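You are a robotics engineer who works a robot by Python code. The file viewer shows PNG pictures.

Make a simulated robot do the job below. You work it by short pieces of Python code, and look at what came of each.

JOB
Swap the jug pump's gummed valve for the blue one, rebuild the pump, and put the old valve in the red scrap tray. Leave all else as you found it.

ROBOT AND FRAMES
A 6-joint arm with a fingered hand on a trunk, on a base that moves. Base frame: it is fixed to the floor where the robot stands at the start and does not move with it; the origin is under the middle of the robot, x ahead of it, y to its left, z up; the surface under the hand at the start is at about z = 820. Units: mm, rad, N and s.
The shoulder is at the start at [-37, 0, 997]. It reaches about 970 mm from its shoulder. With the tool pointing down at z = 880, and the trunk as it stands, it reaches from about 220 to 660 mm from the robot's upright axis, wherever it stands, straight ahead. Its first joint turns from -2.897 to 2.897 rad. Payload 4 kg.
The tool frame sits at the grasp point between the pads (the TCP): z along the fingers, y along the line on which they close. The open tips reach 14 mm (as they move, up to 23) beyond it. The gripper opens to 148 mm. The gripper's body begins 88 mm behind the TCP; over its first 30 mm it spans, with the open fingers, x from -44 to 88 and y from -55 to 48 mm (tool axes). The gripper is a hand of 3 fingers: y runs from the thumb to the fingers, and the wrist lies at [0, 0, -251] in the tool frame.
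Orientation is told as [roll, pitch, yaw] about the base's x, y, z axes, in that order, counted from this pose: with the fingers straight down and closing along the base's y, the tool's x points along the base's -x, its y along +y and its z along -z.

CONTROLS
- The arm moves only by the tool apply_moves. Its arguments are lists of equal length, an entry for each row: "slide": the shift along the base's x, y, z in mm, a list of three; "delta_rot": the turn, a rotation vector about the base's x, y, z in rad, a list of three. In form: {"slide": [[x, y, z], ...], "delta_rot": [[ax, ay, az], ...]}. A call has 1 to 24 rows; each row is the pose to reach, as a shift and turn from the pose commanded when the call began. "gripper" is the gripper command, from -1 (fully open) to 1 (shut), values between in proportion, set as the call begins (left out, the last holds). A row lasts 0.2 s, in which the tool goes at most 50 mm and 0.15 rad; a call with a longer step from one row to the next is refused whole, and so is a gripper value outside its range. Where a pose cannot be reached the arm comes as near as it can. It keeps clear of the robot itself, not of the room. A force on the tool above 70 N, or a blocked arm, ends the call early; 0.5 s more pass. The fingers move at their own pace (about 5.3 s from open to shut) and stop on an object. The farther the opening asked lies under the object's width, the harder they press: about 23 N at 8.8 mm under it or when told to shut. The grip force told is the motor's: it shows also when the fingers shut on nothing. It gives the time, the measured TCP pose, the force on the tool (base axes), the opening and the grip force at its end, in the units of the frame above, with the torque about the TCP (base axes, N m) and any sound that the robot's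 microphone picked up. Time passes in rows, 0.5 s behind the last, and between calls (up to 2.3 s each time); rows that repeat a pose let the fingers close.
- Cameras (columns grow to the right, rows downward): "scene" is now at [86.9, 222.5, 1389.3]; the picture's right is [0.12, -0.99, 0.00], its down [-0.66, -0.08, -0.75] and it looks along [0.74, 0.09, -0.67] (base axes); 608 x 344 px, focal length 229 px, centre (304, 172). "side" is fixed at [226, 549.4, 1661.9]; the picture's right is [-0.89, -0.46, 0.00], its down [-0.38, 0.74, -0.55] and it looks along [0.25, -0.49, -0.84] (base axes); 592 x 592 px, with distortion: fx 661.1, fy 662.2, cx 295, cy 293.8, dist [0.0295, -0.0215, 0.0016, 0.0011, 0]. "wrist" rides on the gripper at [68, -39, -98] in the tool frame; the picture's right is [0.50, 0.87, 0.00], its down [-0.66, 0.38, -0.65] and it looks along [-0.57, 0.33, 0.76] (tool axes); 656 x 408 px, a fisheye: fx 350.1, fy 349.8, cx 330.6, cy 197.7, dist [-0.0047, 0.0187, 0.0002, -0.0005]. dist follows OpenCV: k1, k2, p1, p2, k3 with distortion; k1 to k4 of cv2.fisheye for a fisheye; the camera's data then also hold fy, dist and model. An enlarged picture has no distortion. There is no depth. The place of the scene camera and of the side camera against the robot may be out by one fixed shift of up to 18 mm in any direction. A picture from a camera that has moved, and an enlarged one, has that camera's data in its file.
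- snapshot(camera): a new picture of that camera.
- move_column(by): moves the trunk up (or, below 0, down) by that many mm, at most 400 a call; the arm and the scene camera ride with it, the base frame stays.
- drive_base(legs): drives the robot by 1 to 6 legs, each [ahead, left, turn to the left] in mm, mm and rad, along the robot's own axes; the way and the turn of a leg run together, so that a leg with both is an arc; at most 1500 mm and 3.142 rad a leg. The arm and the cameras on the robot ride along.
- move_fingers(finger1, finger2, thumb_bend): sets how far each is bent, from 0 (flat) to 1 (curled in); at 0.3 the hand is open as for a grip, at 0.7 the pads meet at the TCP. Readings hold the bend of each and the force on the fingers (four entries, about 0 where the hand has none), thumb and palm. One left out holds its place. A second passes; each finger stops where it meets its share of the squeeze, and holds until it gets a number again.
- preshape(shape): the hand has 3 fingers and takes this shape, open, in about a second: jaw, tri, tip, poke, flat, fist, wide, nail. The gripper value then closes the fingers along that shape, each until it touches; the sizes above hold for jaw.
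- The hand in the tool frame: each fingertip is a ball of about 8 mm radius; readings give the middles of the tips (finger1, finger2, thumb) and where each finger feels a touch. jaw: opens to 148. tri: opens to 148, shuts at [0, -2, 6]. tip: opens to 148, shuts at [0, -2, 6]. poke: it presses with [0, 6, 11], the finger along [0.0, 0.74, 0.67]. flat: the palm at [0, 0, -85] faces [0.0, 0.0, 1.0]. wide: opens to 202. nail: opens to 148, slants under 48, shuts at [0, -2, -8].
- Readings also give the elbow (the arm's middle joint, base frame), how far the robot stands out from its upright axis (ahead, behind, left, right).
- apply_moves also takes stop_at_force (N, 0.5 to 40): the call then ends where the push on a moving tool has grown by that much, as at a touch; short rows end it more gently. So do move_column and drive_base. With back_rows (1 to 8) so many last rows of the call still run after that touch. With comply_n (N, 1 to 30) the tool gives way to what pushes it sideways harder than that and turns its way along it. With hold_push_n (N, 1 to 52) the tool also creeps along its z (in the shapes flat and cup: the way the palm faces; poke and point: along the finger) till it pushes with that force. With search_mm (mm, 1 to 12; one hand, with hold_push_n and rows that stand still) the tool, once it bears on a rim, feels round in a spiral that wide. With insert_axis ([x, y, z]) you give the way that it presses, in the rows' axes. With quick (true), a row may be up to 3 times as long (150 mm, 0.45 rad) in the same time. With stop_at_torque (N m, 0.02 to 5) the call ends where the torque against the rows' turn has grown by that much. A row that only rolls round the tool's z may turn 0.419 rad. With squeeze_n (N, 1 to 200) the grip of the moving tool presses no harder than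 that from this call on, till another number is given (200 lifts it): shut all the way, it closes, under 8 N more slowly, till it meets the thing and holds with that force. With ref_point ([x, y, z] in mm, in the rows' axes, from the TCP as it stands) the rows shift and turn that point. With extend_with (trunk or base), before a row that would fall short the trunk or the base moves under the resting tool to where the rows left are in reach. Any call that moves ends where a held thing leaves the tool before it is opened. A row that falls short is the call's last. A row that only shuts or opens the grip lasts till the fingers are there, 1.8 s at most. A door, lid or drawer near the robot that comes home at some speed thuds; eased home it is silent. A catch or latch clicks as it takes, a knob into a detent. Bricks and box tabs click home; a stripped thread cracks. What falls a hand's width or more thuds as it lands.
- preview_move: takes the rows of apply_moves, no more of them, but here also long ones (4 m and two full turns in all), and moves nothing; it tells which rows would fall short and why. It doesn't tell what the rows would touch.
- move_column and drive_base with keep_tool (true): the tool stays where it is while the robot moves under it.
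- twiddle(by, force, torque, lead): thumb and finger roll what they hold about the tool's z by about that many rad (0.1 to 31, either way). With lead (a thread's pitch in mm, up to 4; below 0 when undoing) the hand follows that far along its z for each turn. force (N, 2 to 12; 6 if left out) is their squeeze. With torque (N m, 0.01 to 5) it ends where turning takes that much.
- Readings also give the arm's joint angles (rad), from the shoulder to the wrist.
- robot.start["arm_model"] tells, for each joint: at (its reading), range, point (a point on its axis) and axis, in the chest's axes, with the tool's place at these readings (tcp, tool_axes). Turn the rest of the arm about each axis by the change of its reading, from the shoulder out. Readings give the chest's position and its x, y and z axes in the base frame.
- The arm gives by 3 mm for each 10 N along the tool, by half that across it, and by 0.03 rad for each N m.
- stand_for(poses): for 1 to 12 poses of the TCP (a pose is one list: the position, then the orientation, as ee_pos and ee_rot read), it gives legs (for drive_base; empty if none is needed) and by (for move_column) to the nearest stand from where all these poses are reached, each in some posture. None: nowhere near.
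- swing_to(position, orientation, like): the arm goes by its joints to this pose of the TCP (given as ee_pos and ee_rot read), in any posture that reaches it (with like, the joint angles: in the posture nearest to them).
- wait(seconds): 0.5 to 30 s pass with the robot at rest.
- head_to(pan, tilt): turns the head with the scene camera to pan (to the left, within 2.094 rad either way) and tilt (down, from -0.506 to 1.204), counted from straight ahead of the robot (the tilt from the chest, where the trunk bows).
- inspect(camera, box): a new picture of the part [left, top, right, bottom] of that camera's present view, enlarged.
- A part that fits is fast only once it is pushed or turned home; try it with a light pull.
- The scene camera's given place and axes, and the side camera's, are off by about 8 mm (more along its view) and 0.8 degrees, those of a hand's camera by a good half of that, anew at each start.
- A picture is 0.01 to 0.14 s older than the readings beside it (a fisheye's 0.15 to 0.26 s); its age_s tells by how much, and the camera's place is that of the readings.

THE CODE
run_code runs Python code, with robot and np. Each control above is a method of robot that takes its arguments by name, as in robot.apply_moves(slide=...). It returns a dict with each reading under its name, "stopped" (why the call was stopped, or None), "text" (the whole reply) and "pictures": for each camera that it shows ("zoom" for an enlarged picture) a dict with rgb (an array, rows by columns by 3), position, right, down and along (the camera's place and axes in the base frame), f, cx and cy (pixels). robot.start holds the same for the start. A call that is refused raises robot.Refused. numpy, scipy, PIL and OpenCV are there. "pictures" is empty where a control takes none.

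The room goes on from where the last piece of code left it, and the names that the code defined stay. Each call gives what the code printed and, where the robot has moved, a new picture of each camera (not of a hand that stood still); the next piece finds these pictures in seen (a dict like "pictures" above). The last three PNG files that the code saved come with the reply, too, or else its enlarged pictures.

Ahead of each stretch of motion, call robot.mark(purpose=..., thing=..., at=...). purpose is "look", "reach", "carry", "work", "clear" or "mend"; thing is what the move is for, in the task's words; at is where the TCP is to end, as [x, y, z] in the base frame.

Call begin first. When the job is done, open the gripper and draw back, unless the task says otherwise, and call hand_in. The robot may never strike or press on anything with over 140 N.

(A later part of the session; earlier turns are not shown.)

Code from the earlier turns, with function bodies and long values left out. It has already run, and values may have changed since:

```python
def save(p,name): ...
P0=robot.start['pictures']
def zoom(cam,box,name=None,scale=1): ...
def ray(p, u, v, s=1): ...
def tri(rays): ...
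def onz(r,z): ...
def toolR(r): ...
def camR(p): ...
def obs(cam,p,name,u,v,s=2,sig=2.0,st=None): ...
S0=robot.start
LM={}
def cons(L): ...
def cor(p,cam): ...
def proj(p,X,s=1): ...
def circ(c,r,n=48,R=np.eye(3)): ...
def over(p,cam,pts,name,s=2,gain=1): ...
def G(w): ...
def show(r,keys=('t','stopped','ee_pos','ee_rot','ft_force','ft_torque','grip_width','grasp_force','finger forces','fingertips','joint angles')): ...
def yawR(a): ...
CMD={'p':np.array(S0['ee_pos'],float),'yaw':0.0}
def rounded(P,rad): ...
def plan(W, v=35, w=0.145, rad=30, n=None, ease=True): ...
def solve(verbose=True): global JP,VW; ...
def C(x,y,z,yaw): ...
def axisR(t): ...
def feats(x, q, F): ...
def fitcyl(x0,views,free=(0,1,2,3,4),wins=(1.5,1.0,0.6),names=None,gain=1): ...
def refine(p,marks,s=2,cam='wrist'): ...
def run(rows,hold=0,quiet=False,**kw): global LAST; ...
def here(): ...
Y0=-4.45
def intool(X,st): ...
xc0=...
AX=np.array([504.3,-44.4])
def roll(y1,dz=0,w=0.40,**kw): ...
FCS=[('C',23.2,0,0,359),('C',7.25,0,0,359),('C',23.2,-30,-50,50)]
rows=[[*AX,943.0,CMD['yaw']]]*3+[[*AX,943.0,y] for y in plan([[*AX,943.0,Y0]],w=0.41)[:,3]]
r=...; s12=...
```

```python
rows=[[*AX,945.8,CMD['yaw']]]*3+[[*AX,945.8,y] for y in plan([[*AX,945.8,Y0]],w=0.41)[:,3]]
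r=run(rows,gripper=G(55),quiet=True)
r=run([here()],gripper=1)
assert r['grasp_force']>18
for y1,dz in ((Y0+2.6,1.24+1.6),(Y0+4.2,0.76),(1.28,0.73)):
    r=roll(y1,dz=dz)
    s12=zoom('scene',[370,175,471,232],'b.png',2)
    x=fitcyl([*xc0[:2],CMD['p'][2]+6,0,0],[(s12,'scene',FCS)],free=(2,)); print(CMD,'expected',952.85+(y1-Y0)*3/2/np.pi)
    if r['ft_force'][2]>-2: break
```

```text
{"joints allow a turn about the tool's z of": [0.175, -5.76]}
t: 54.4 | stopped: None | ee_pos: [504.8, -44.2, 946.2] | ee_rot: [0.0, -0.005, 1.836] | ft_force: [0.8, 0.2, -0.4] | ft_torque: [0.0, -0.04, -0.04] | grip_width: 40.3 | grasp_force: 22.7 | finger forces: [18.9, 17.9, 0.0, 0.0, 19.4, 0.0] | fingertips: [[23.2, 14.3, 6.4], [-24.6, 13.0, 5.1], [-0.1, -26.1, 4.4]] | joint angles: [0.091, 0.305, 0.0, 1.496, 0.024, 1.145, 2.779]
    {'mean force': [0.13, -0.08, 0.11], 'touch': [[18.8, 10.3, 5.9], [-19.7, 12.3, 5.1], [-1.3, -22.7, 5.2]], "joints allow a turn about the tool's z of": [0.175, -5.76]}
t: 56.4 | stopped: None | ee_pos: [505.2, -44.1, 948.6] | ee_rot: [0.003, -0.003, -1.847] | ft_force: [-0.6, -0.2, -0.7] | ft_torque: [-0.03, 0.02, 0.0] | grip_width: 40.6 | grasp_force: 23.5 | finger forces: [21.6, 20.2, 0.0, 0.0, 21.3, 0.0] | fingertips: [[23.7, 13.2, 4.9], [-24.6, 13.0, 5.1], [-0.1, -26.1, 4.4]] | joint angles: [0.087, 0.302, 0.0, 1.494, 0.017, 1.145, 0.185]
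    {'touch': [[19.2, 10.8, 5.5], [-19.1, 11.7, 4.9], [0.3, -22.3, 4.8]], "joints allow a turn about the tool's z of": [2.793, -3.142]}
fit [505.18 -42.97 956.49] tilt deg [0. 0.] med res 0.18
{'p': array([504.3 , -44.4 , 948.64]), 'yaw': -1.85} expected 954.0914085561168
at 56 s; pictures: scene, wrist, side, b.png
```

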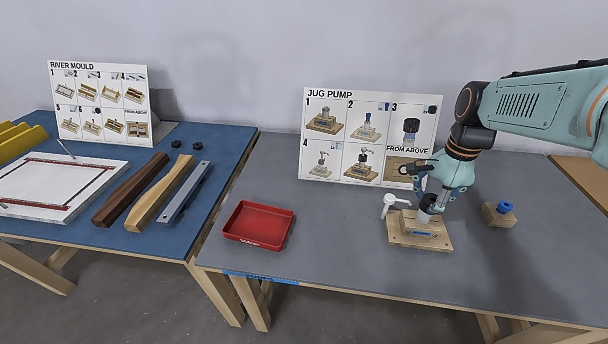

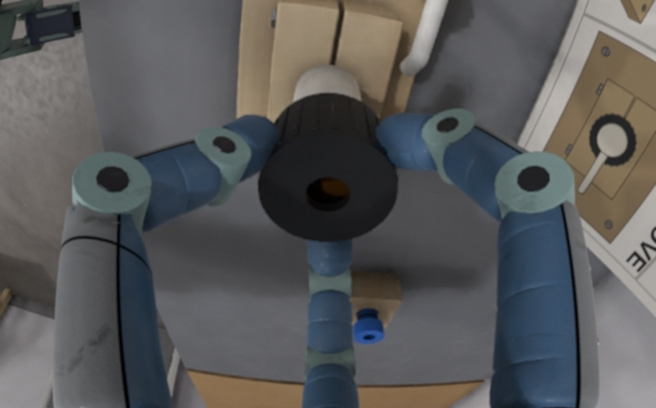

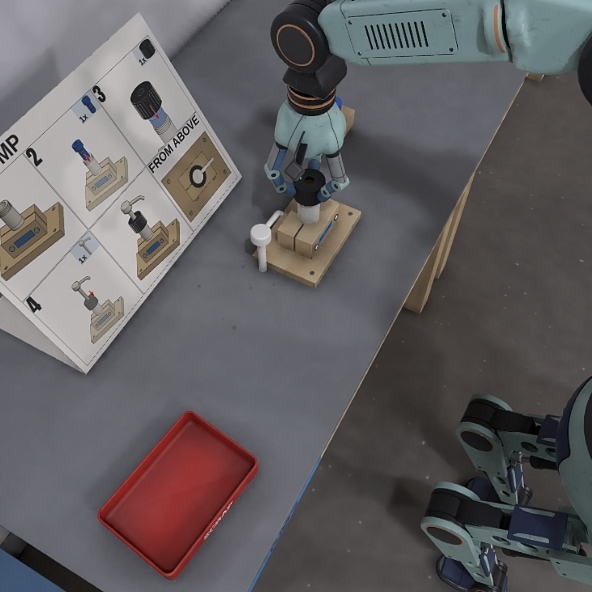

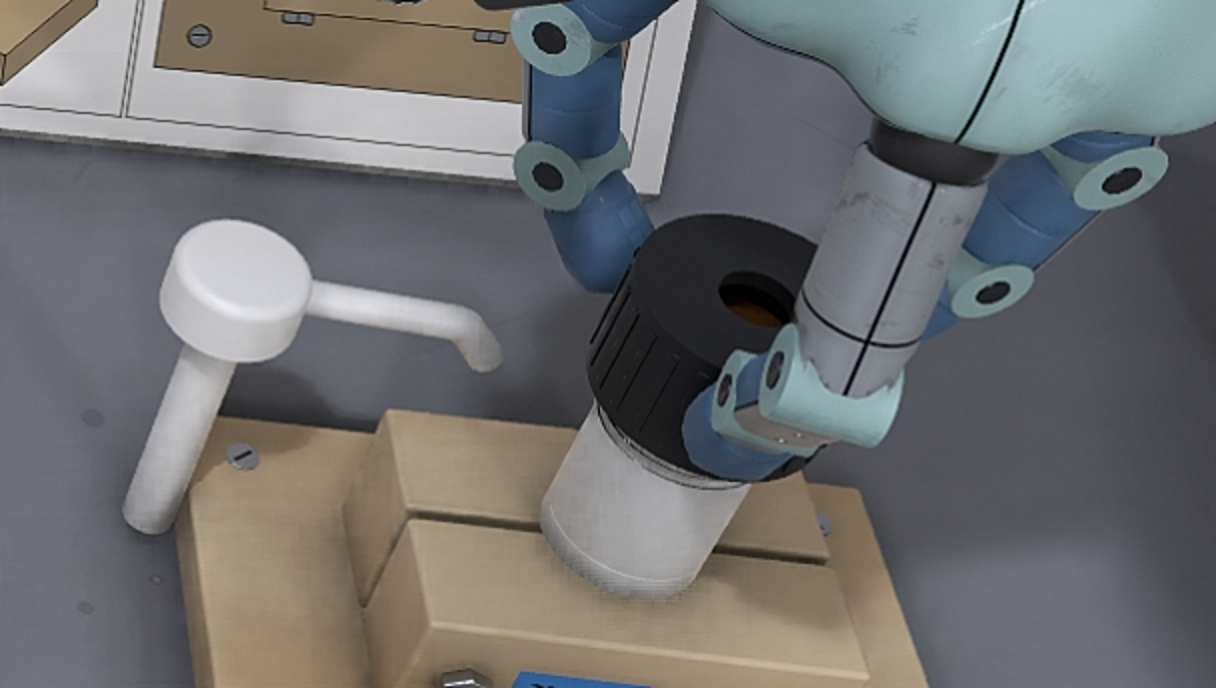

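```python
CP=np.array([490.,-190.])
robot.mark(purpose='carry',thing='pump collar',at=[490,-190,844])
y=CMD['yaw']
rows=plan([[*AX,968,y]],v=7,ease=False).tolist(); sv=CMD['p'].copy(); CMD['p']=np.array(rows[-1][:3])
rows+=plan([[*AX,985,y],[*CP,985,-1.4],[*CP,849,-1.2]],v=26,rad=[12,60]).tolist(); CMD['p']=sv
print(np.array(rows).round(1))
r=run(rows)
r=run([[*CP,z,-1.2] for z in (847,845.5,844.5,843.7,843,842.3,841.6,841,840)],stop_at_force=2); print(CMD); S13=r
s13=zoom('scene',[385,185,515,258],'a.png',2); d13=zoom('side',[262,150,361,249],'b.png',2)
```

```text
[[ 504.3  -44.4  955.1   -1.8]
 [ 504.3  -44.4  961.5   -1.8]
 [ 504.3  -44.4  968.    -1.8]
 [ 504.2  -45.6  979.4   -1.8]
 [ 502.3  -65.2  985.    -1.8]
 [ 499.7  -90.8  985.    -1.7]
 [ 497.2 -116.3  985.    -1.6]
 [ 494.7 -141.8  984.3   -1.5]
 [ 492.4 -166.1  976.9   -1.5]
 [ 490.7 -183.2  958.4   -1.4]
 [ 490.  -189.6  933.7   -1.3]
 [ 490.  -190.   908.    -1.3]
 [ 490.  -190.   882.4   -1.2]
 [ 490.  -190.   860.6   -1.2]
 [ 490.  -190.   849.    -1.2]]
t: 59.7 | stopped: None | ee_pos: [490.8, -188.9, 851.0] | ee_rot: [0.0, 0.001, -1.198] | ft_force: [-0.2, 0.5, 0.1] | ft_torque: [-0.02, -0.02, -0.02] | grip_width: 40.6 | grasp_force: 22.9 | finger forces: [21.3, 20.9, 0.0, 0.1, 22.3, 0.1] | fingertips: [[23.0, 13.2, 6.5], [-22.9, 14.4, 5.0], [-0.1, -26.1, 4.4]] | joint angles: [0.363, 0.468, 0.0, 1.534, 0.084, 0.955, -0.778]
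    {'touch': [[20.0, 10.4, 4.6], [-18.4, 12.1, 5.0], [0.9, -23.4, 5.5]], "joints allow a turn about the tool's z of": [3.665, -2.094]}
t: 61.3 | stopped: stopped in row 6: the force on the tool changed by as much as was asked; the commanded pose now lies on the row's line, as far along as the tool got | ee_pos: [491.3, -189.7, 844.0] | ee_rot: [-0.001, 0.0, -1.199] | ft_force: [0.7, -0.1, 1.0] | ft_torque: [0.02, 0.03, -0.02] | grip_width: 40.6 | grasp_force: 23.3 | finger forces: [21.6, 20.8, 0.0, 0.0, 22.4, 0.1] | fingertips: [[22.9, 12.7, 4.7], [-22.9, 14.4, 5.0], [-0.1, -26.1, 4.4]] | joint angles: [0.361, 0.475, 0.0, 1.539, 0.086, 0.942, -0.777]
    {'touch': [[20.4, 10.4, 5.6], [-18.0, 12.2, 4.8], [-0.2, -23.3, 5.0]], "joints allow a turn about the tool's z of": [3.665, -2.094]}
{'p': array([ 490., -190.,  844.]), 'yaw': -1.2}
at 61 s; pictures: scene, wrist, side, a.png, b.png
```

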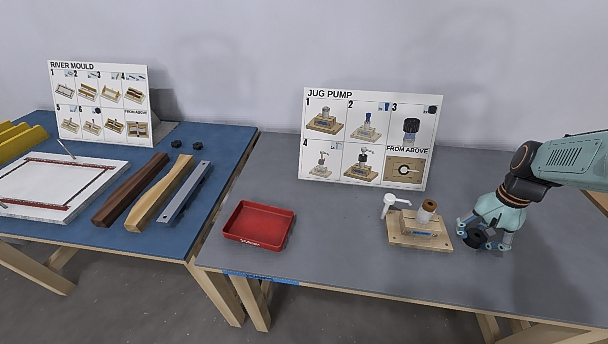

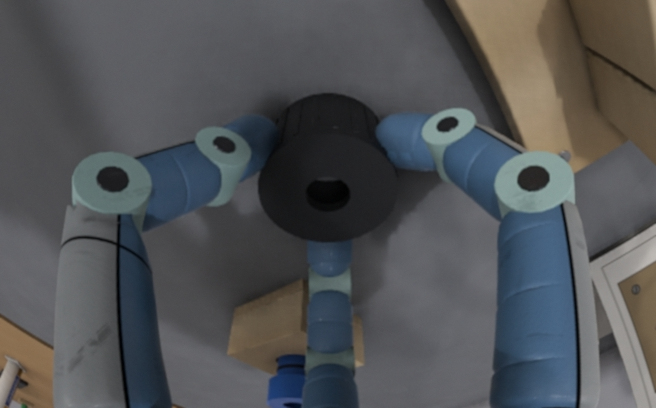

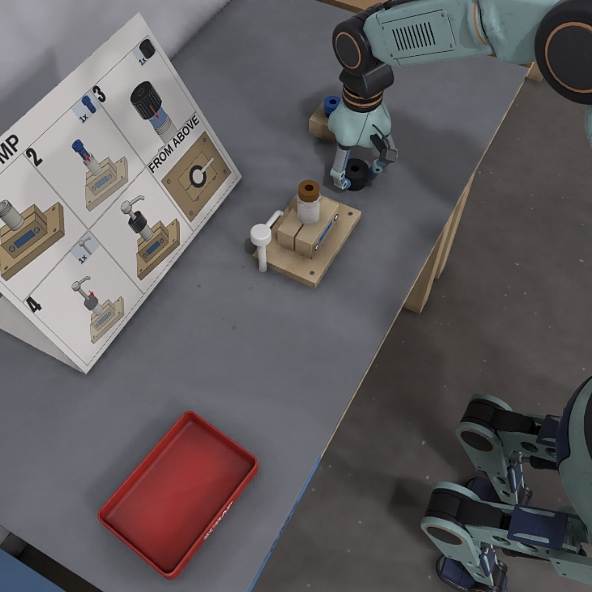

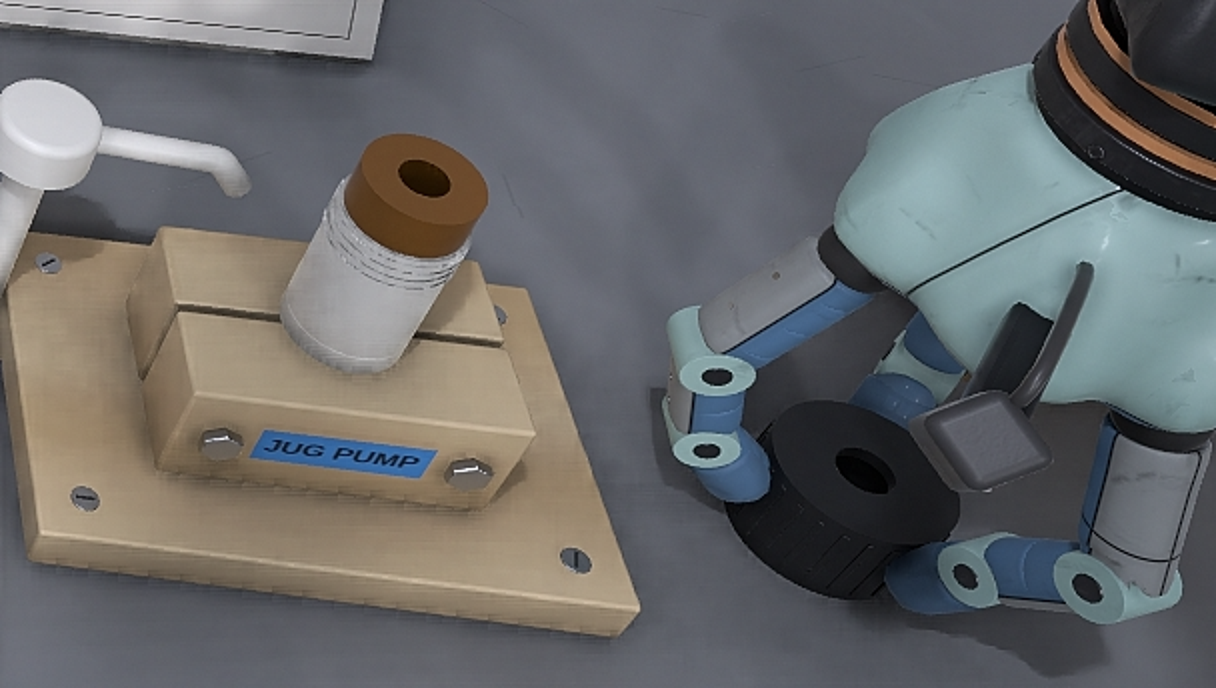

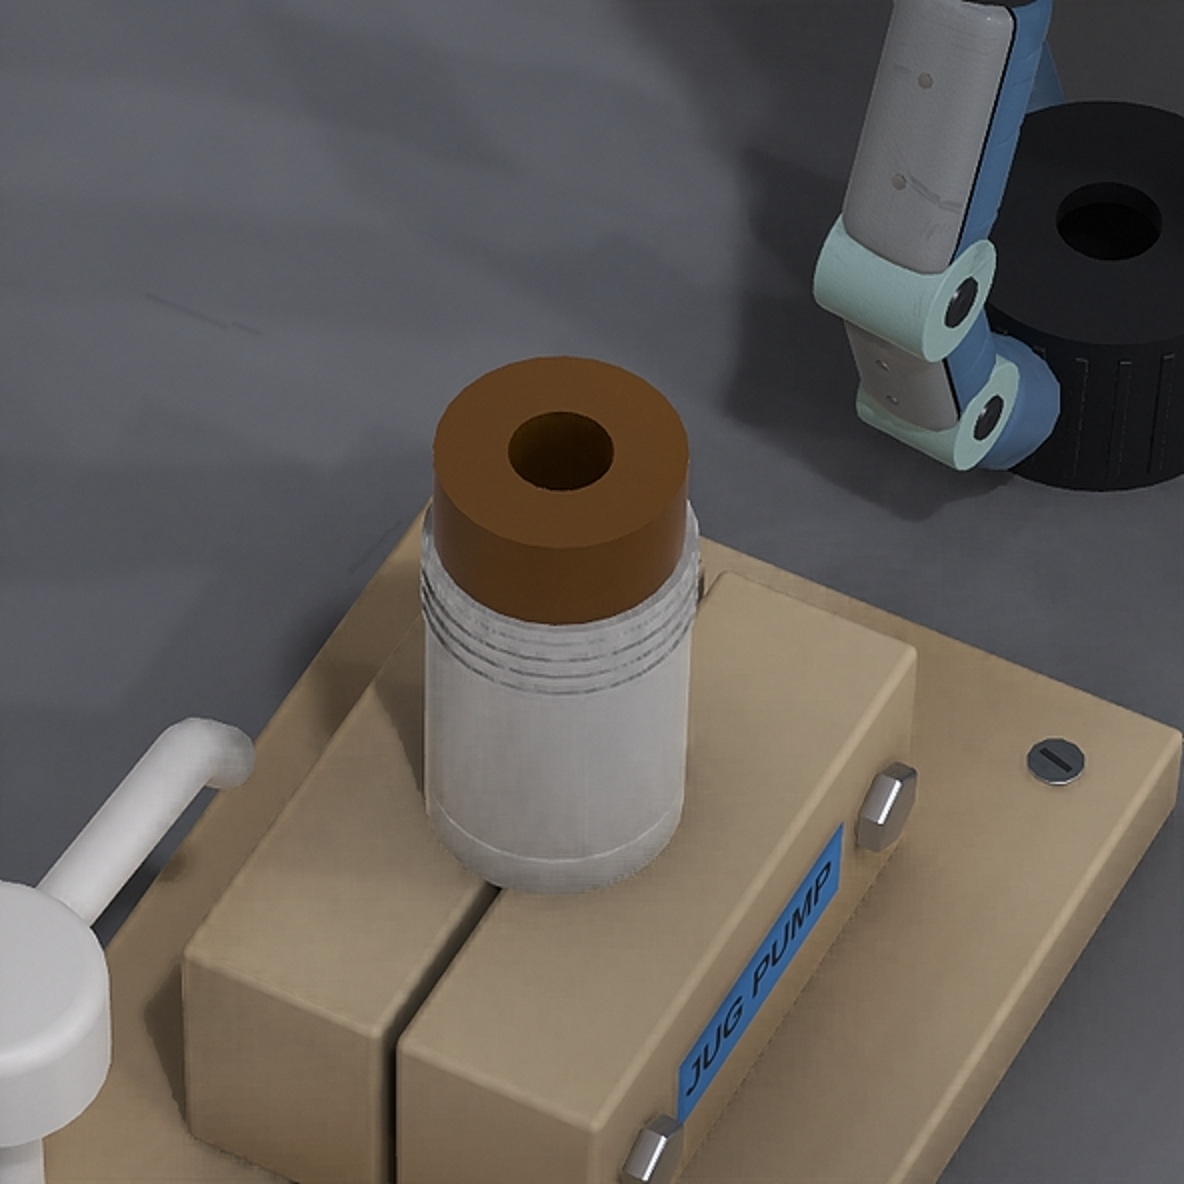

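```python
FV=[('C',15.5,0,0,359),('C',6.4,0,0,359),('C',15.5,-14,-60,60)]
s13b=zoom('scene',[370,175,471,232])
xv0=fitcyl([*xc0[:2],941.5,0,0],[(s13b,'scene',FV),(d13,'side',FV)],free=(2,),names='c.png')
robot.mark(purpose='clear',thing='pump collar',at=[490,-190,885])
r=run([here()]*2,gripper=G(54),quiet=True)
robot.mark(purpose='reach',thing='gummed valve',at=[504.3,-44.4,941])
YV=-0.75
rows=plan([[*CP,885,-1.2],[*CP,980,-1.1],[*AX,980,YV],[*AX,940.8,YV]],v=28,rad=[5,45,25]); print(len(rows))
r=run(rows)
r=run([here()],gripper=1); S14=r
w14=zoom('wrist',[230,60,440,270],'a.png',1); s14=zoom('scene',[370,175,471,232],'b.png',2)
```

```text
fit [505.18 -42.97 940.85] tilt deg [0. 0.] med res 0.1
    {'mean force': [0.2, 0.21, 0.74], "joints allow a turn about the tool's z of": [3.665, -2.094]}
12
t: 65.2 | stopped: None | ee_pos: [504.0, -44.7, 941.1] | ee_rot: [0.001, 0.002, -0.752] | ft_force: [0.0, 0.6, 0.6] | ft_torque: [-0.01, -0.06, 0.0] | grip_width: 54.1 | grasp_force: 0.0 | finger forces: [0.0, 0.0, 0.1, 0.0, 0.0, 0.0] | fingertips: [[29.7, 17.2, 5.9], [-29.8, 16.9, 6.5], [0.0, -34.8, 6.6]] | joint angles: [0.089, 0.311, 0.0, 1.503, 0.021, 1.133, -0.915]
    {"joints allow a turn about the tool's z of": [3.84, -2.094]}
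t: 67.3 | stopped: None | ee_pos: [503.9, -44.8, 941.4] | ee_rot: [0.001, 0.002, -0.752] | ft_force: [0.6, -0.2, -0.5] | ft_torque: [-0.04, 0.0, 0.01] | grip_width: 27.8 | grasp_force: 16.0 | finger forces: [13.8, 13.3, 0.0, 0.0, 13.6, 0.1] | fingertips: [[16.5, 10.5, 5.2], [-18.1, 9.9, 4.7], [-0.6, -20.1, 5.0]] | joint angles: [0.089, 0.309, 0.0, 1.503, 0.021, 1.133, -0.915]
    {'mean force': [-0.27, 0.08, 0.12], 'touch': [[13.6, 7.3, 4.9], [-13.2, 8.6, 4.8], [0.1, -15.1, 4.7]], "joints allow a turn about the tool's z of": [3.84, -2.094]}
at 67 s; pictures: scene, wrist, side, c.png, a.png, b.png
```

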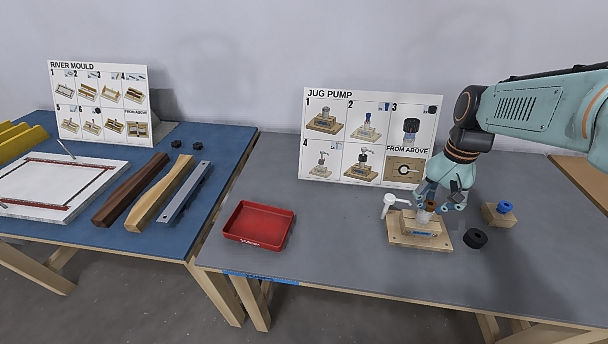

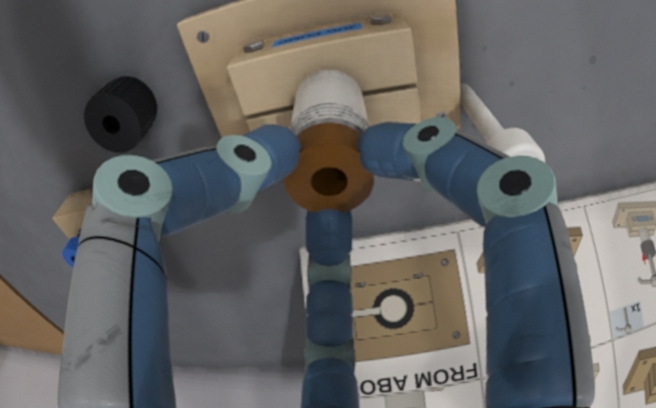

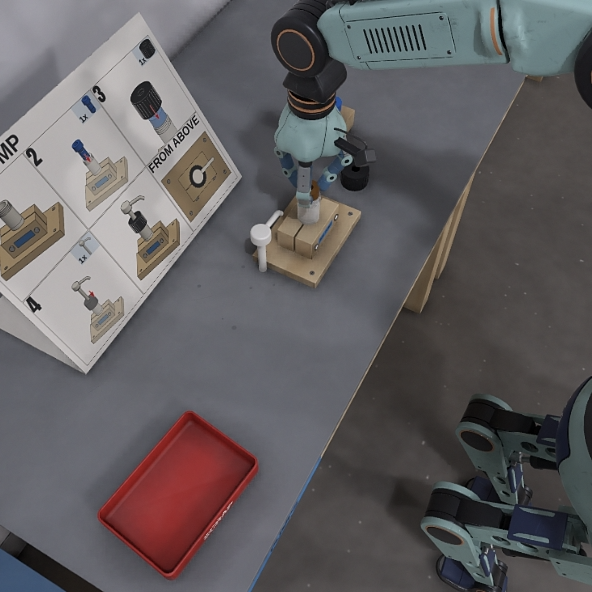

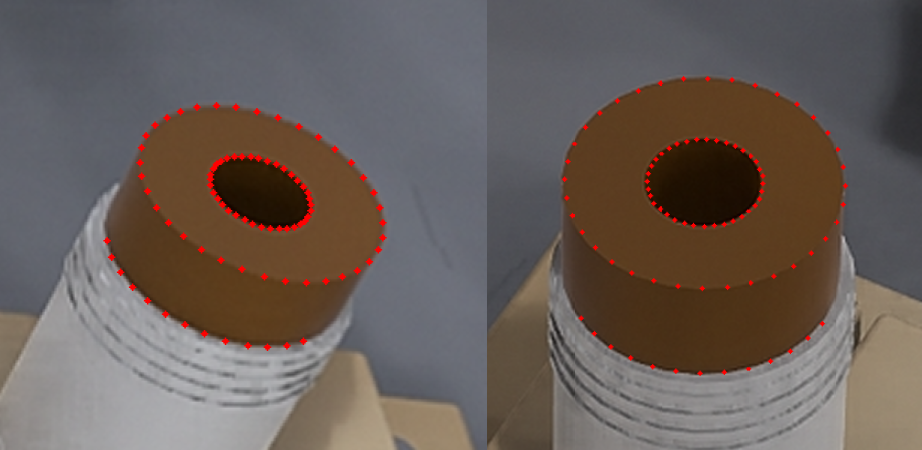

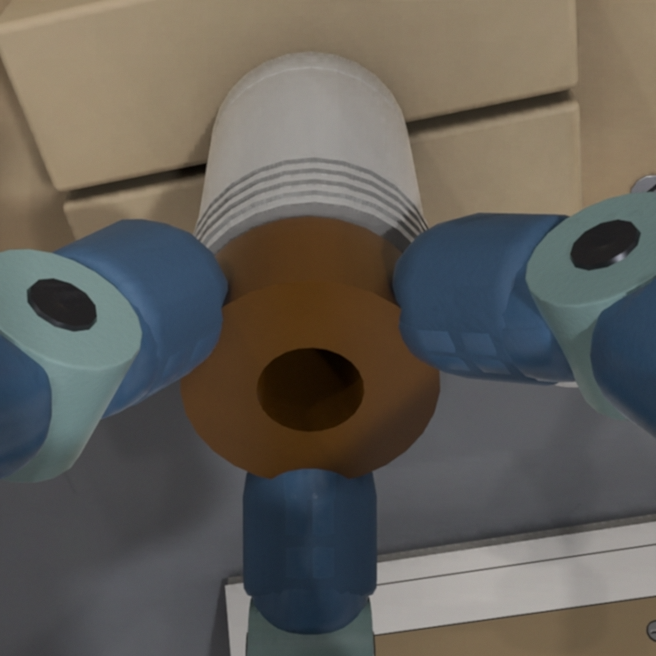

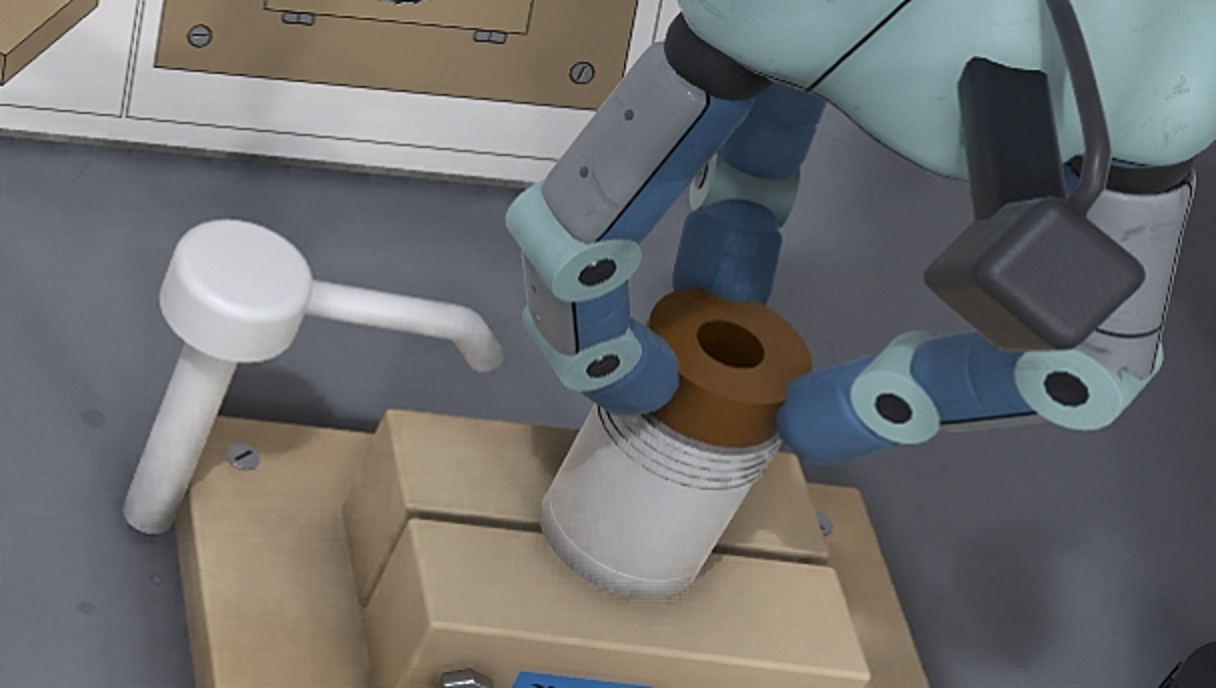

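```python
robot.mark(purpose='work',thing='gummed valve',at=[504.3,-44.4,994])
z=CMD['p'][2]
r=run([[*AX,z+d,YV] for d in (0.5,2,4.5,7,10,14,18,23,28,33,38,43,48,53)],stop_at_force=38); S15=r
w15=zoom('wrist',[230,60,440,270],'a.png',1); s15=zoom('scene',[385,165,486,222],'b.png',2)
d=np.array([460,385,885])-CMD['p']
print(robot.preview_move(slide=[[d[0]*k,d[1]*k,0] for k in (.25,.5,.75,1)]+[d.tolist()],delta_rot=[[0,0,k] for k in (.25,.5,.75,1,1.1)])['text'])
```

```text
t: 70.6 | stopped: None | ee_pos: [506.2, -43.6, 994.3] | ee_rot: [0.001, 0.002, -0.752] | ft_force: [0.5, 0.1, -0.1] | ft_torque: [-0.02, 0.02, -0.05] | grip_width: 27.3 | grasp_force: 16.4 | finger forces: [14.3, 14.0, 0.0, 0.0, 14.3, 0.0] | fingertips: [[17.9, 9.4, 5.9], [-17.1, 10.0, 4.9], [-0.6, -20.1, 5.0]] | joint angles: [0.093, 0.272, 0.0, 1.405, 0.021, 1.265, -0.915]
    {'touch': [[13.8, 6.4, 5.0], [-11.9, 7.9, 4.9], [0.0, -15.1, 4.7]], "joints allow a turn about the tool's z of": [3.84, -2.094]}
every row is in reach
fingertips at the last pose, as now bent (base frame): [[441.0, 388.0, 880.0], [473.0, 401.0, 881.0], [468.0, 367.0, 881.0]]
at 71 s; pictures: scene, wrist, side, a.png, b.png
```

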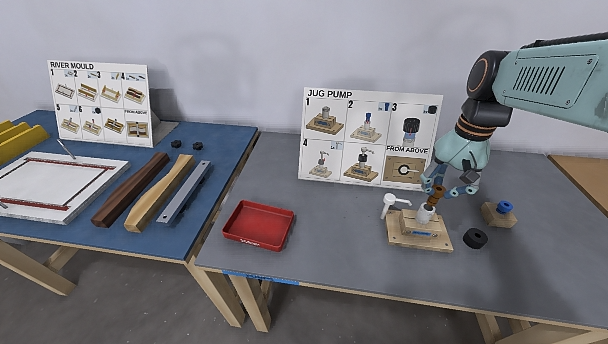

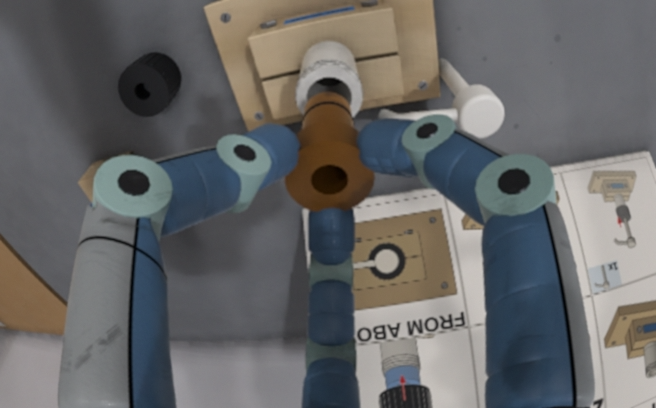

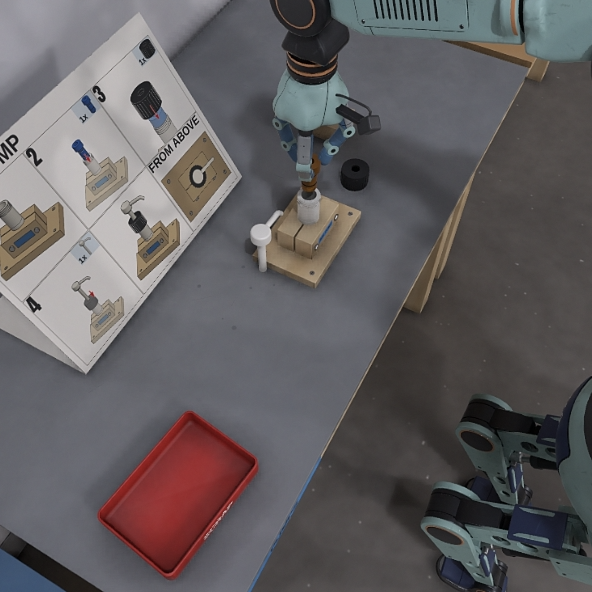

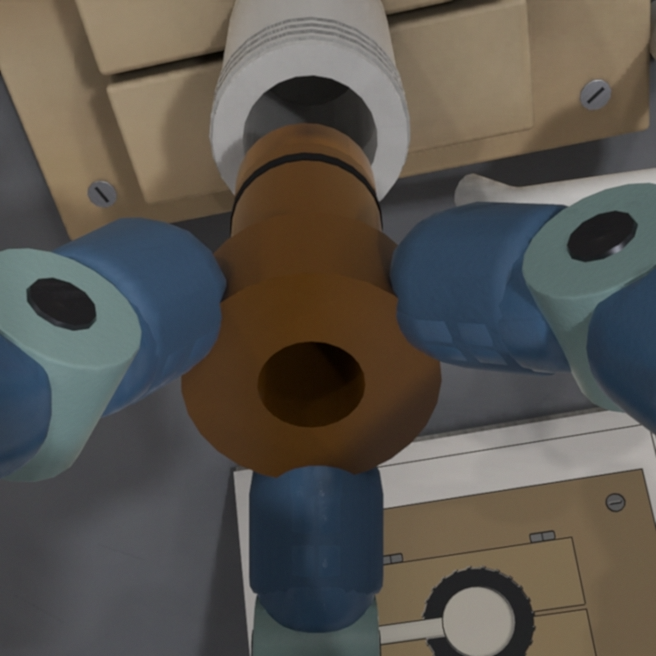

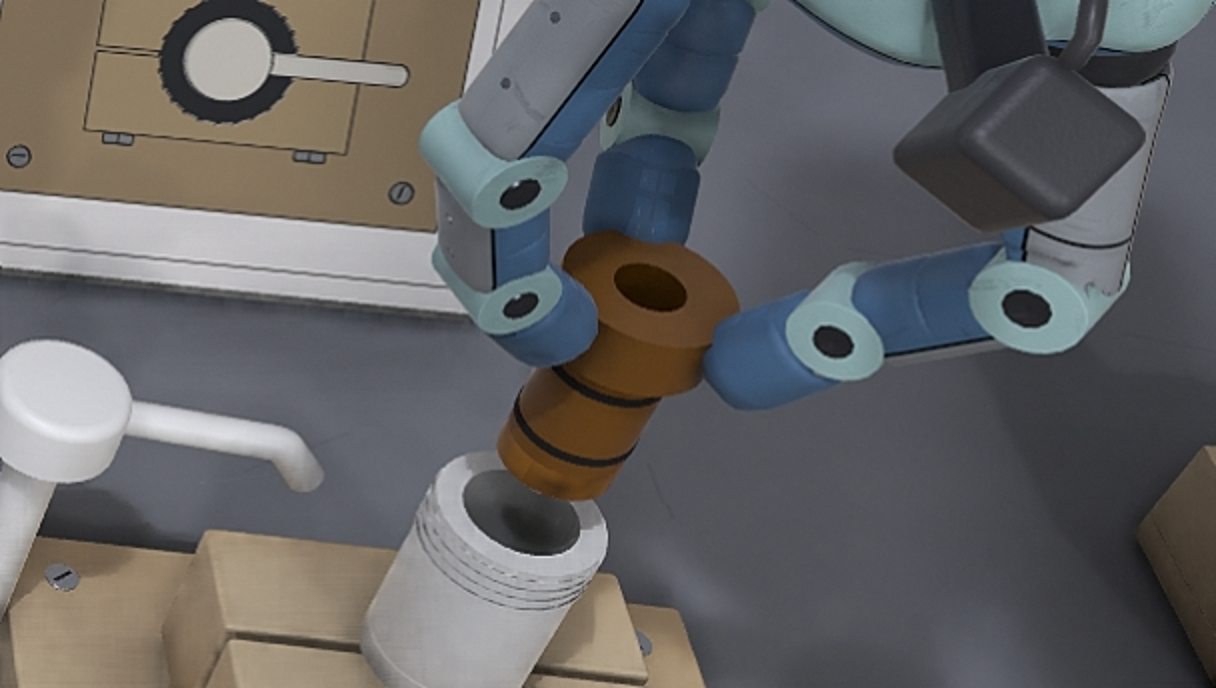

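```python
for L in (52,54,56):
    x=fitcyl([505.8,-43,993,0,0],[(s15,'scene',[('C',6.4,0,0,359),('C',11,-L,-80,80),('L',11,-35,-50)]),(w15,'wrist',[('C',6.4,0,0,359),('C',11,-L,-60,60)])],free=(0,1,2))
robot.mark(purpose='carry',thing='gummed valve',at=[457,375,878])
YT=0.3
rows=plan([[480,40,1000,-0.55],[457,375,985,0.2],[457,375,886,YT]],v=36,rad=[40,70]); print(len(rows))
r=run(rows)
r=run([[457,375,z,YT] for z in (884,882,880.5,879.3,878.3,877.3,876.3,875.3,874.3,873)],stop_at_force=2); print(CMD); print(r['text'])
_=zoom('side',[90,400,270,590],'a.png',1)
```

```text
fit [505.71 -43.68 994.1 ] tilt deg [0. 0.] med res 0.11
fit [505.79 -43.67 994.03] tilt deg [0. 0.] med res 0.1
fit [505.69 -43.62 994.12] tilt deg [0. 0.] med res 0.1
16
t: 74.4 | stopped: None | ee_pos: [457.8, 375.3, 885.4] | ee_rot: [0.0, 0.0, 0.297] | ft_force: [0.3, 0.0, -0.6] | ft_torque: [-0.01, 0.0, 0.01] | grip_width: 27.1 | grasp_force: 15.8 | finger forces: [14.7, 14.5, 0.0, 0.0, 14.4, 0.1] | fingertips: [[18.2, 9.0, 5.7], [-17.1, 10.0, 4.9], [-0.3, -20.4, 4.2]] | joint angles: [-0.686, 0.618, 0.0, 1.204, -0.134, 1.168, -1.14]
    {'touch': [[12.9, 6.4, 4.5], [-12.8, 8.0, 4.1], [-0.3, -16.6, 5.4]], "joints allow a turn about the tool's z of": [4.014, -1.745]}
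t: 76.1 | stopped: stopped in row 6: the force on the tool changed by as much as was asked; the commanded pose now lies on the row's line, as far along as the tool got | ee_pos: [457.2, 375.2, 880.6] | ee_rot: [0.0, 0.0, 0.297] | ft_force: [0.3, -0.3, 0.0] | ft_torque: [0.01, -0.01, 0.02] | grip_width: 27.1 | grasp_force: 19.4 | finger forces: [16.9, 17.0, 0.0, 0.0, 16.9, 0.0] | fingertips: [[16.9, 9.2, 5.3], [-17.1, 10.0, 4.9], [0.2, -19.5, 4.9]] | joint angles: [-0.684, 0.623, 0.0, 1.208, -0.134, 1.157, -1.138]
    {'touch': [[12.2, 6.8, 4.3], [-12.8, 6.8, 5.8], [0.0, -15.6, 5.6]], "joints allow a turn about the tool's z of": [4.014, -1.745]}
{'p': array([457. , 375. , 880.6]), 'yaw': 0.3}
t: 76.1
ee_pos: [457.2, 375.2, 880.6]
ee_rot: [0.0, 0.0, 0.297]
ft_force: [0.3, -0.3, 0.0]
ft_torque: [0.01, -0.01, 0.02]
grip_width: 27.1
grasp_force: 19.4
shape: jaw
bend: [0.64, 0.64, 0.63]
finger forces: [16.9, 17.0, 0.0, 0.0, 16.9, 0.0]
fingertips: [[16.9, 9.2, 5.3], [-17.1, 10.0, 4.9], [0.2, -19.5, 4.9]]
touch: [[12.2, 6.8, 4.3], [-12.8, 6.8, 5.8], [0.0, -15.6, 5.6]]
joint angles: [-0.684, 0.623, 0.0, 1.208, -0.134, 1.157, -1.138]
elbow: [206.6, 157.4, 1236.9]
joints allow a turn about the tool's z of: [4.014, -1.745]
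trunk travel left (down, up): [-146.0, 171.0]
robot x, y, heading: [-2.1, 0.6, 0.001]
stands out: [514.0, 316.0, 431.0, 260.0]
chest position: [-67.3, 0.4, 1002.1]
chest axes: [[0.9803, 0.0, -0.1975], [0.0, 1.0, 0.0], [0.1975, 0.0, 0.9803]]
head pan, tilt: [0.119, 0.73]
stopped in row 6: the force on the tool changed by as much as was asked; the commanded pose now lies on the row's line, as far along as the tool got
at 76 s; pictures: scene, wrist, side, a.png
```

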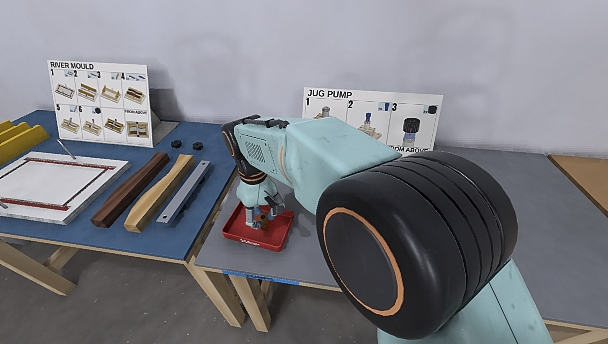

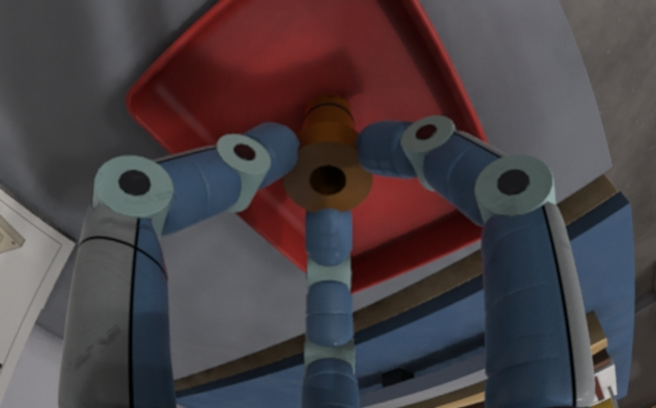

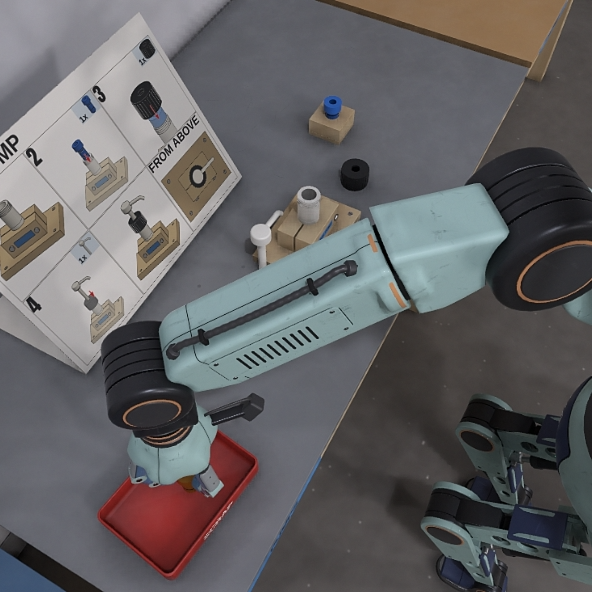

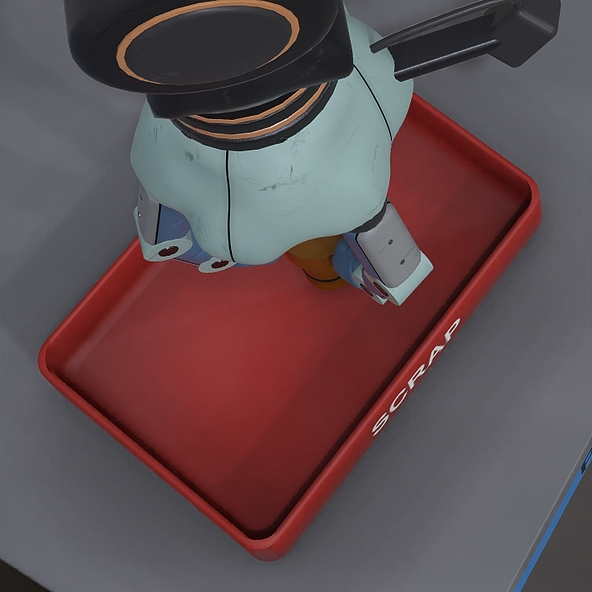

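```python
robot.mark(purpose='clear',thing='gummed valve',at=[457,375,920])
r=run([here()],gripper=G(44),quiet=True)
robot.mark(purpose='reach',thing='blue valve',at=[578.6,-287.6,882])
YB=0.85; BP=np.array([578.6,-287.8])
rows=plan([[457,375,915,YT],[460,350,985,YT],[*BP,985,YB-0.05],[*BP,903,YB]],v=42,rad=[8,45,60]); print(np.array(rows).round(1))
r=run(rows); S16=r
w16=zoom('wrist',[230,60,440,270],'a.png',1); s16=zoom('scene',[450,183,551,240],'b.png',1)
FV2=[('C',15.5,0,0,359),('C',6.4,0,0,359)]
xb=fitcyl([*LM['blue'],0,0],[(w16,'wrist',FV2)],free=(0,1,2),wins=(3,2,1,.6),names='c.png'); print(xb[:3]-r['ee_pos'],intool(xb[:3],r))
xo=fitcyl([*xv0[:3],0,0],[(w14,'wrist',[('C',15.5,0,-40,40),('C',15.5,0,90,150),('C',15.5,0,-150,-90),('C',6.4,0,0,359)])],free=(0,1,2),wins=(3,2,1,.6)); print('old valve when centred',intool(xo[:3],S14))
```

```text
{'mean force': [0.14, 0.19, 0.44], "joints allow a turn about the tool's z of": [4.014, -1.745]}
[[ 457.   375.   899.1    0.3]
 [ 457.8  368.5  933.1    0.3]
 [ 460.3  350.4  969.6    0.3]
 [ 466.8  313.6  984.7    0.3]
 [ 474.3  273.2  985.     0.4]
 [ 481.8  232.7  985.     0.4]
 [ 489.3  192.2  985.     0.4]
 [ 496.9  151.7  985.     0.5]
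 [ 504.4  111.3  985.     0.5]
 [ 511.9   70.8  985.     0.5]
 [ 519.4   30.3  985.     0.6]
 [ 527.   -10.2  985.     0.6]
 [ 534.5  -50.6  985.     0.6]
 [ 542.   -91.1  985.     0.6]
 [ 549.6 -131.6  985.     0.7]
 [ 557.1 -172.1  985.     0.7]
 [ 564.6 -212.6  985.     0.7]
 [ 572.1 -252.7  981.8    0.8]
 [ 577.6 -282.3  955.8    0.8]
 [ 578.6 -287.8  921.5    0.8]
 [ 578.6 -287.8  903.     0.8]]
t: 81.8 | stopped: None | ee_pos: [578.5, -286.0, 901.5] | ee_rot: [0.002, -0.001, 0.853] | ft_force: [-0.1, -0.3, 1.1] | ft_torque: [0.01, 0.01, -0.02] | grip_width: 44.9 | grasp_force: 0.1 | finger forces: [0.0, 0.0, 0.0, 0.1, 0.0, 0.1] | fingertips: [[26.3, 14.5, 5.5], [-25.8, 14.7, 6.2], [0.2, -29.7, 5.6]] | joint angles: [0.464, 0.806, 0.0, 0.749, 0.091, 1.412, -2.896]
    {"joints allow a turn about the tool's z of": [5.76, 0.0]}
fit [ 576.99 -286.89  883.01] tilt deg [0. 0.] med res 0.02
[ -1.508  -0.886 -18.495] [ 1.678  0.516 18.494]
fit [505.16 -44.08 943.77] tilt deg [0. 0.] med res 0.03
old valve when centred [-0.423  1.385 -2.367]
at 82 s; pictures: scene, wrist, side, a.png, b.png, c.png
```

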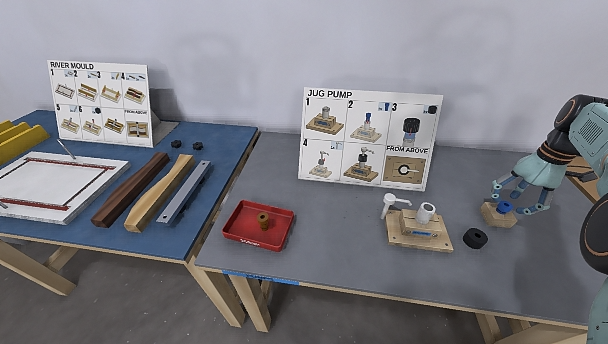

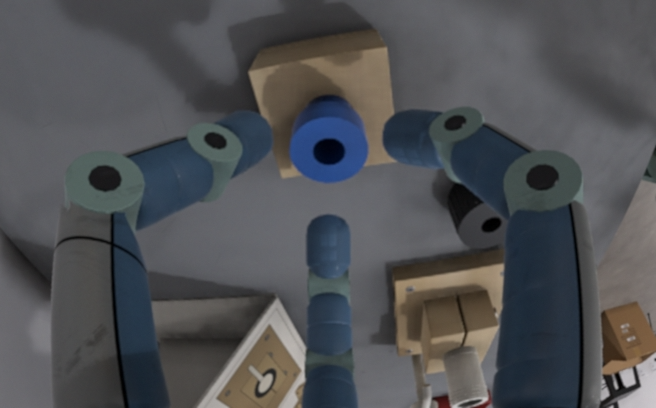

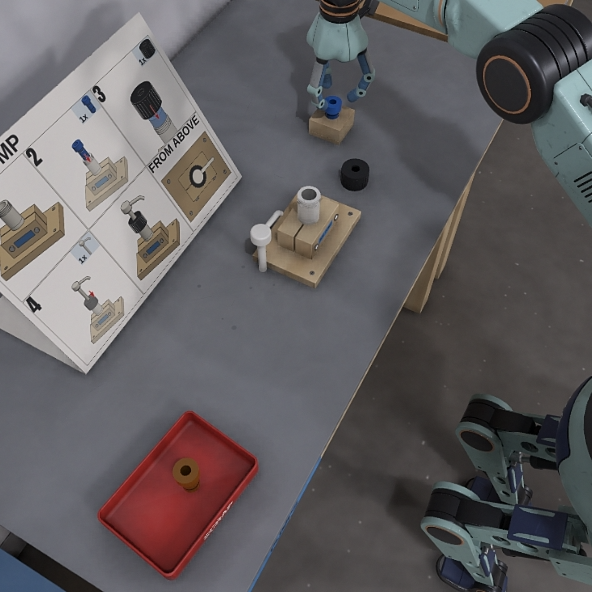

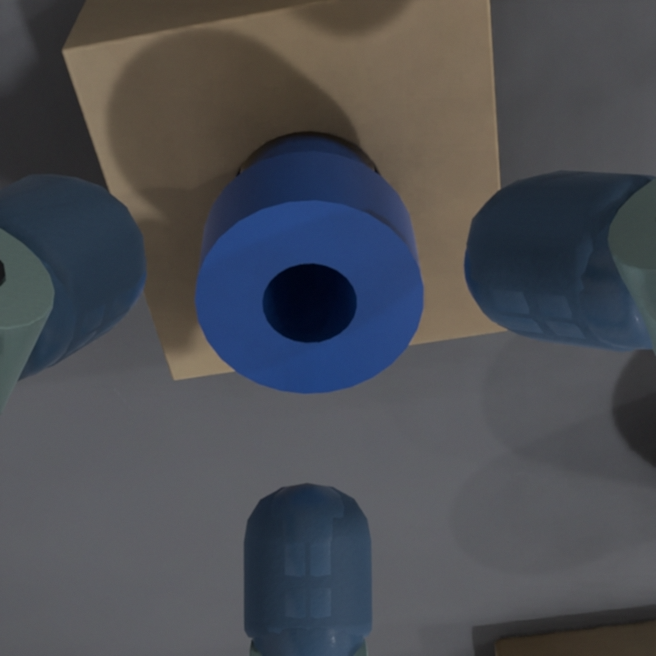

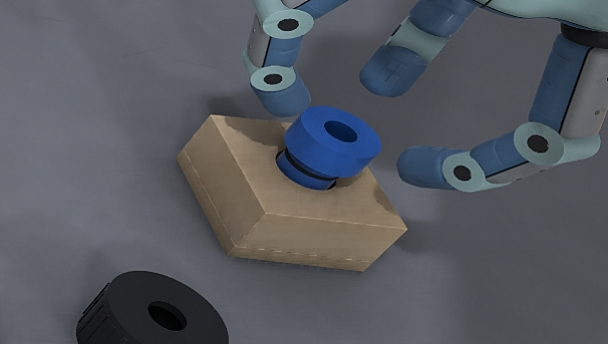

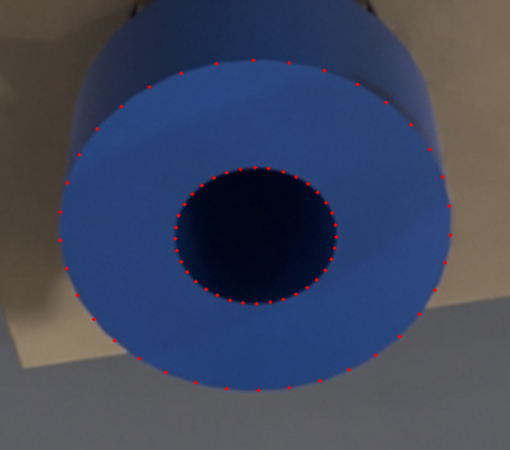

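```python
RC=toolR(S0).T@camR(P0['wrist']); PC=np.array([67.8,-39.1,-97.7])
def ct(X,p): return PC+RC@camR(p).T@(np.array(X)-p['position'])
tb,to=ct(xb[:3],w16),ct(xo[:3],w14); print(tb,to)
d=toolR(S16)@(tb-to); print(d)
assert np.hypot(*d[:2])<4 and -24<d[2]<-16
r=run(plan([[*(CMD['p']+d+[0,0,-0.3]),YB]],v=8),gripper=G(38))
r=run([here()],gripper=1); S17=r; print(CMD)
w17=zoom('wrist',[230,60,440,270],'a.png',1)
FG=[('C',15.5,0,-40,40),('C',15.5,0,90,150),('C',15.5,0,-150,-90),('C',6.4,0,0,359)]
x=fitcyl([*xb[:3],0,0],[(w17,'wrist',FG)],free=(0,1,2),wins=(3,2,1,.6)); print(ct(x[:3],w17))
```

```text
[-0.35   0.183 19.855] [ 0.293 -0.202 -0.325]
[  0.115   0.779 -20.178]
t: 82.8 | stopped: None | ee_pos: [580.8, -285.3, 883.4] | ee_rot: [0.003, -0.001, 0.853] | ft_force: [-0.1, 0.0, 0.1] | ft_torque: [-0.01, -0.05, -0.01] | grip_width: 37.5 | grasp_force: 0.1 | finger forces: [0.0, 0.1, 0.0, 0.0, 0.0, 0.0] | fingertips: [[23.6, 14.2, 6.1], [-23.2, 12.9, 5.9], [0.0, -26.9, 6.2]] | joint angles: [0.459, 0.819, 0.0, 0.778, 0.091, 1.37, -2.892]
    {"joints allow a turn about the tool's z of": [5.76, 0.0]}
t: 83.9 | stopped: None | ee_pos: [580.7, -285.4, 883.7] | ee_rot: [0.002, -0.001, 0.853] | ft_force: [-0.4, -0.2, -0.3] | ft_torque: [0.02, 0.01, 0.0] | grip_width: 25.5 | grasp_force: 23.3 | finger forces: [19.4, 19.3, 0.1, 0.1, 19.0, 0.1] | fingertips: [[17.7, 10.3, 5.0], [-17.4, 8.9, 5.3], [0.1, -19.0, 4.7]] | joint angles: [0.459, 0.819, 0.0, 0.78, 0.091, 1.368, -2.892]
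    {'mean force': [0.09, 0.01, 0.11], 'touch': [[13.4, 6.7, 4.8], [-11.8, 7.0, 6.4], [-0.2, -15.1, 4.5]], "joints allow a turn about the tool's z of": [5.76, 0.0]}
{'p': array([ 578.715, -287.021,  882.522]), 'yaw': 0.85}
fit [ 578.77 -287.26  885.91] tilt deg [0. 0.] med res 0.04
[ 2.175 -0.525 -2.465]
at 84 s; pictures: scene, wrist, side, a.png
```

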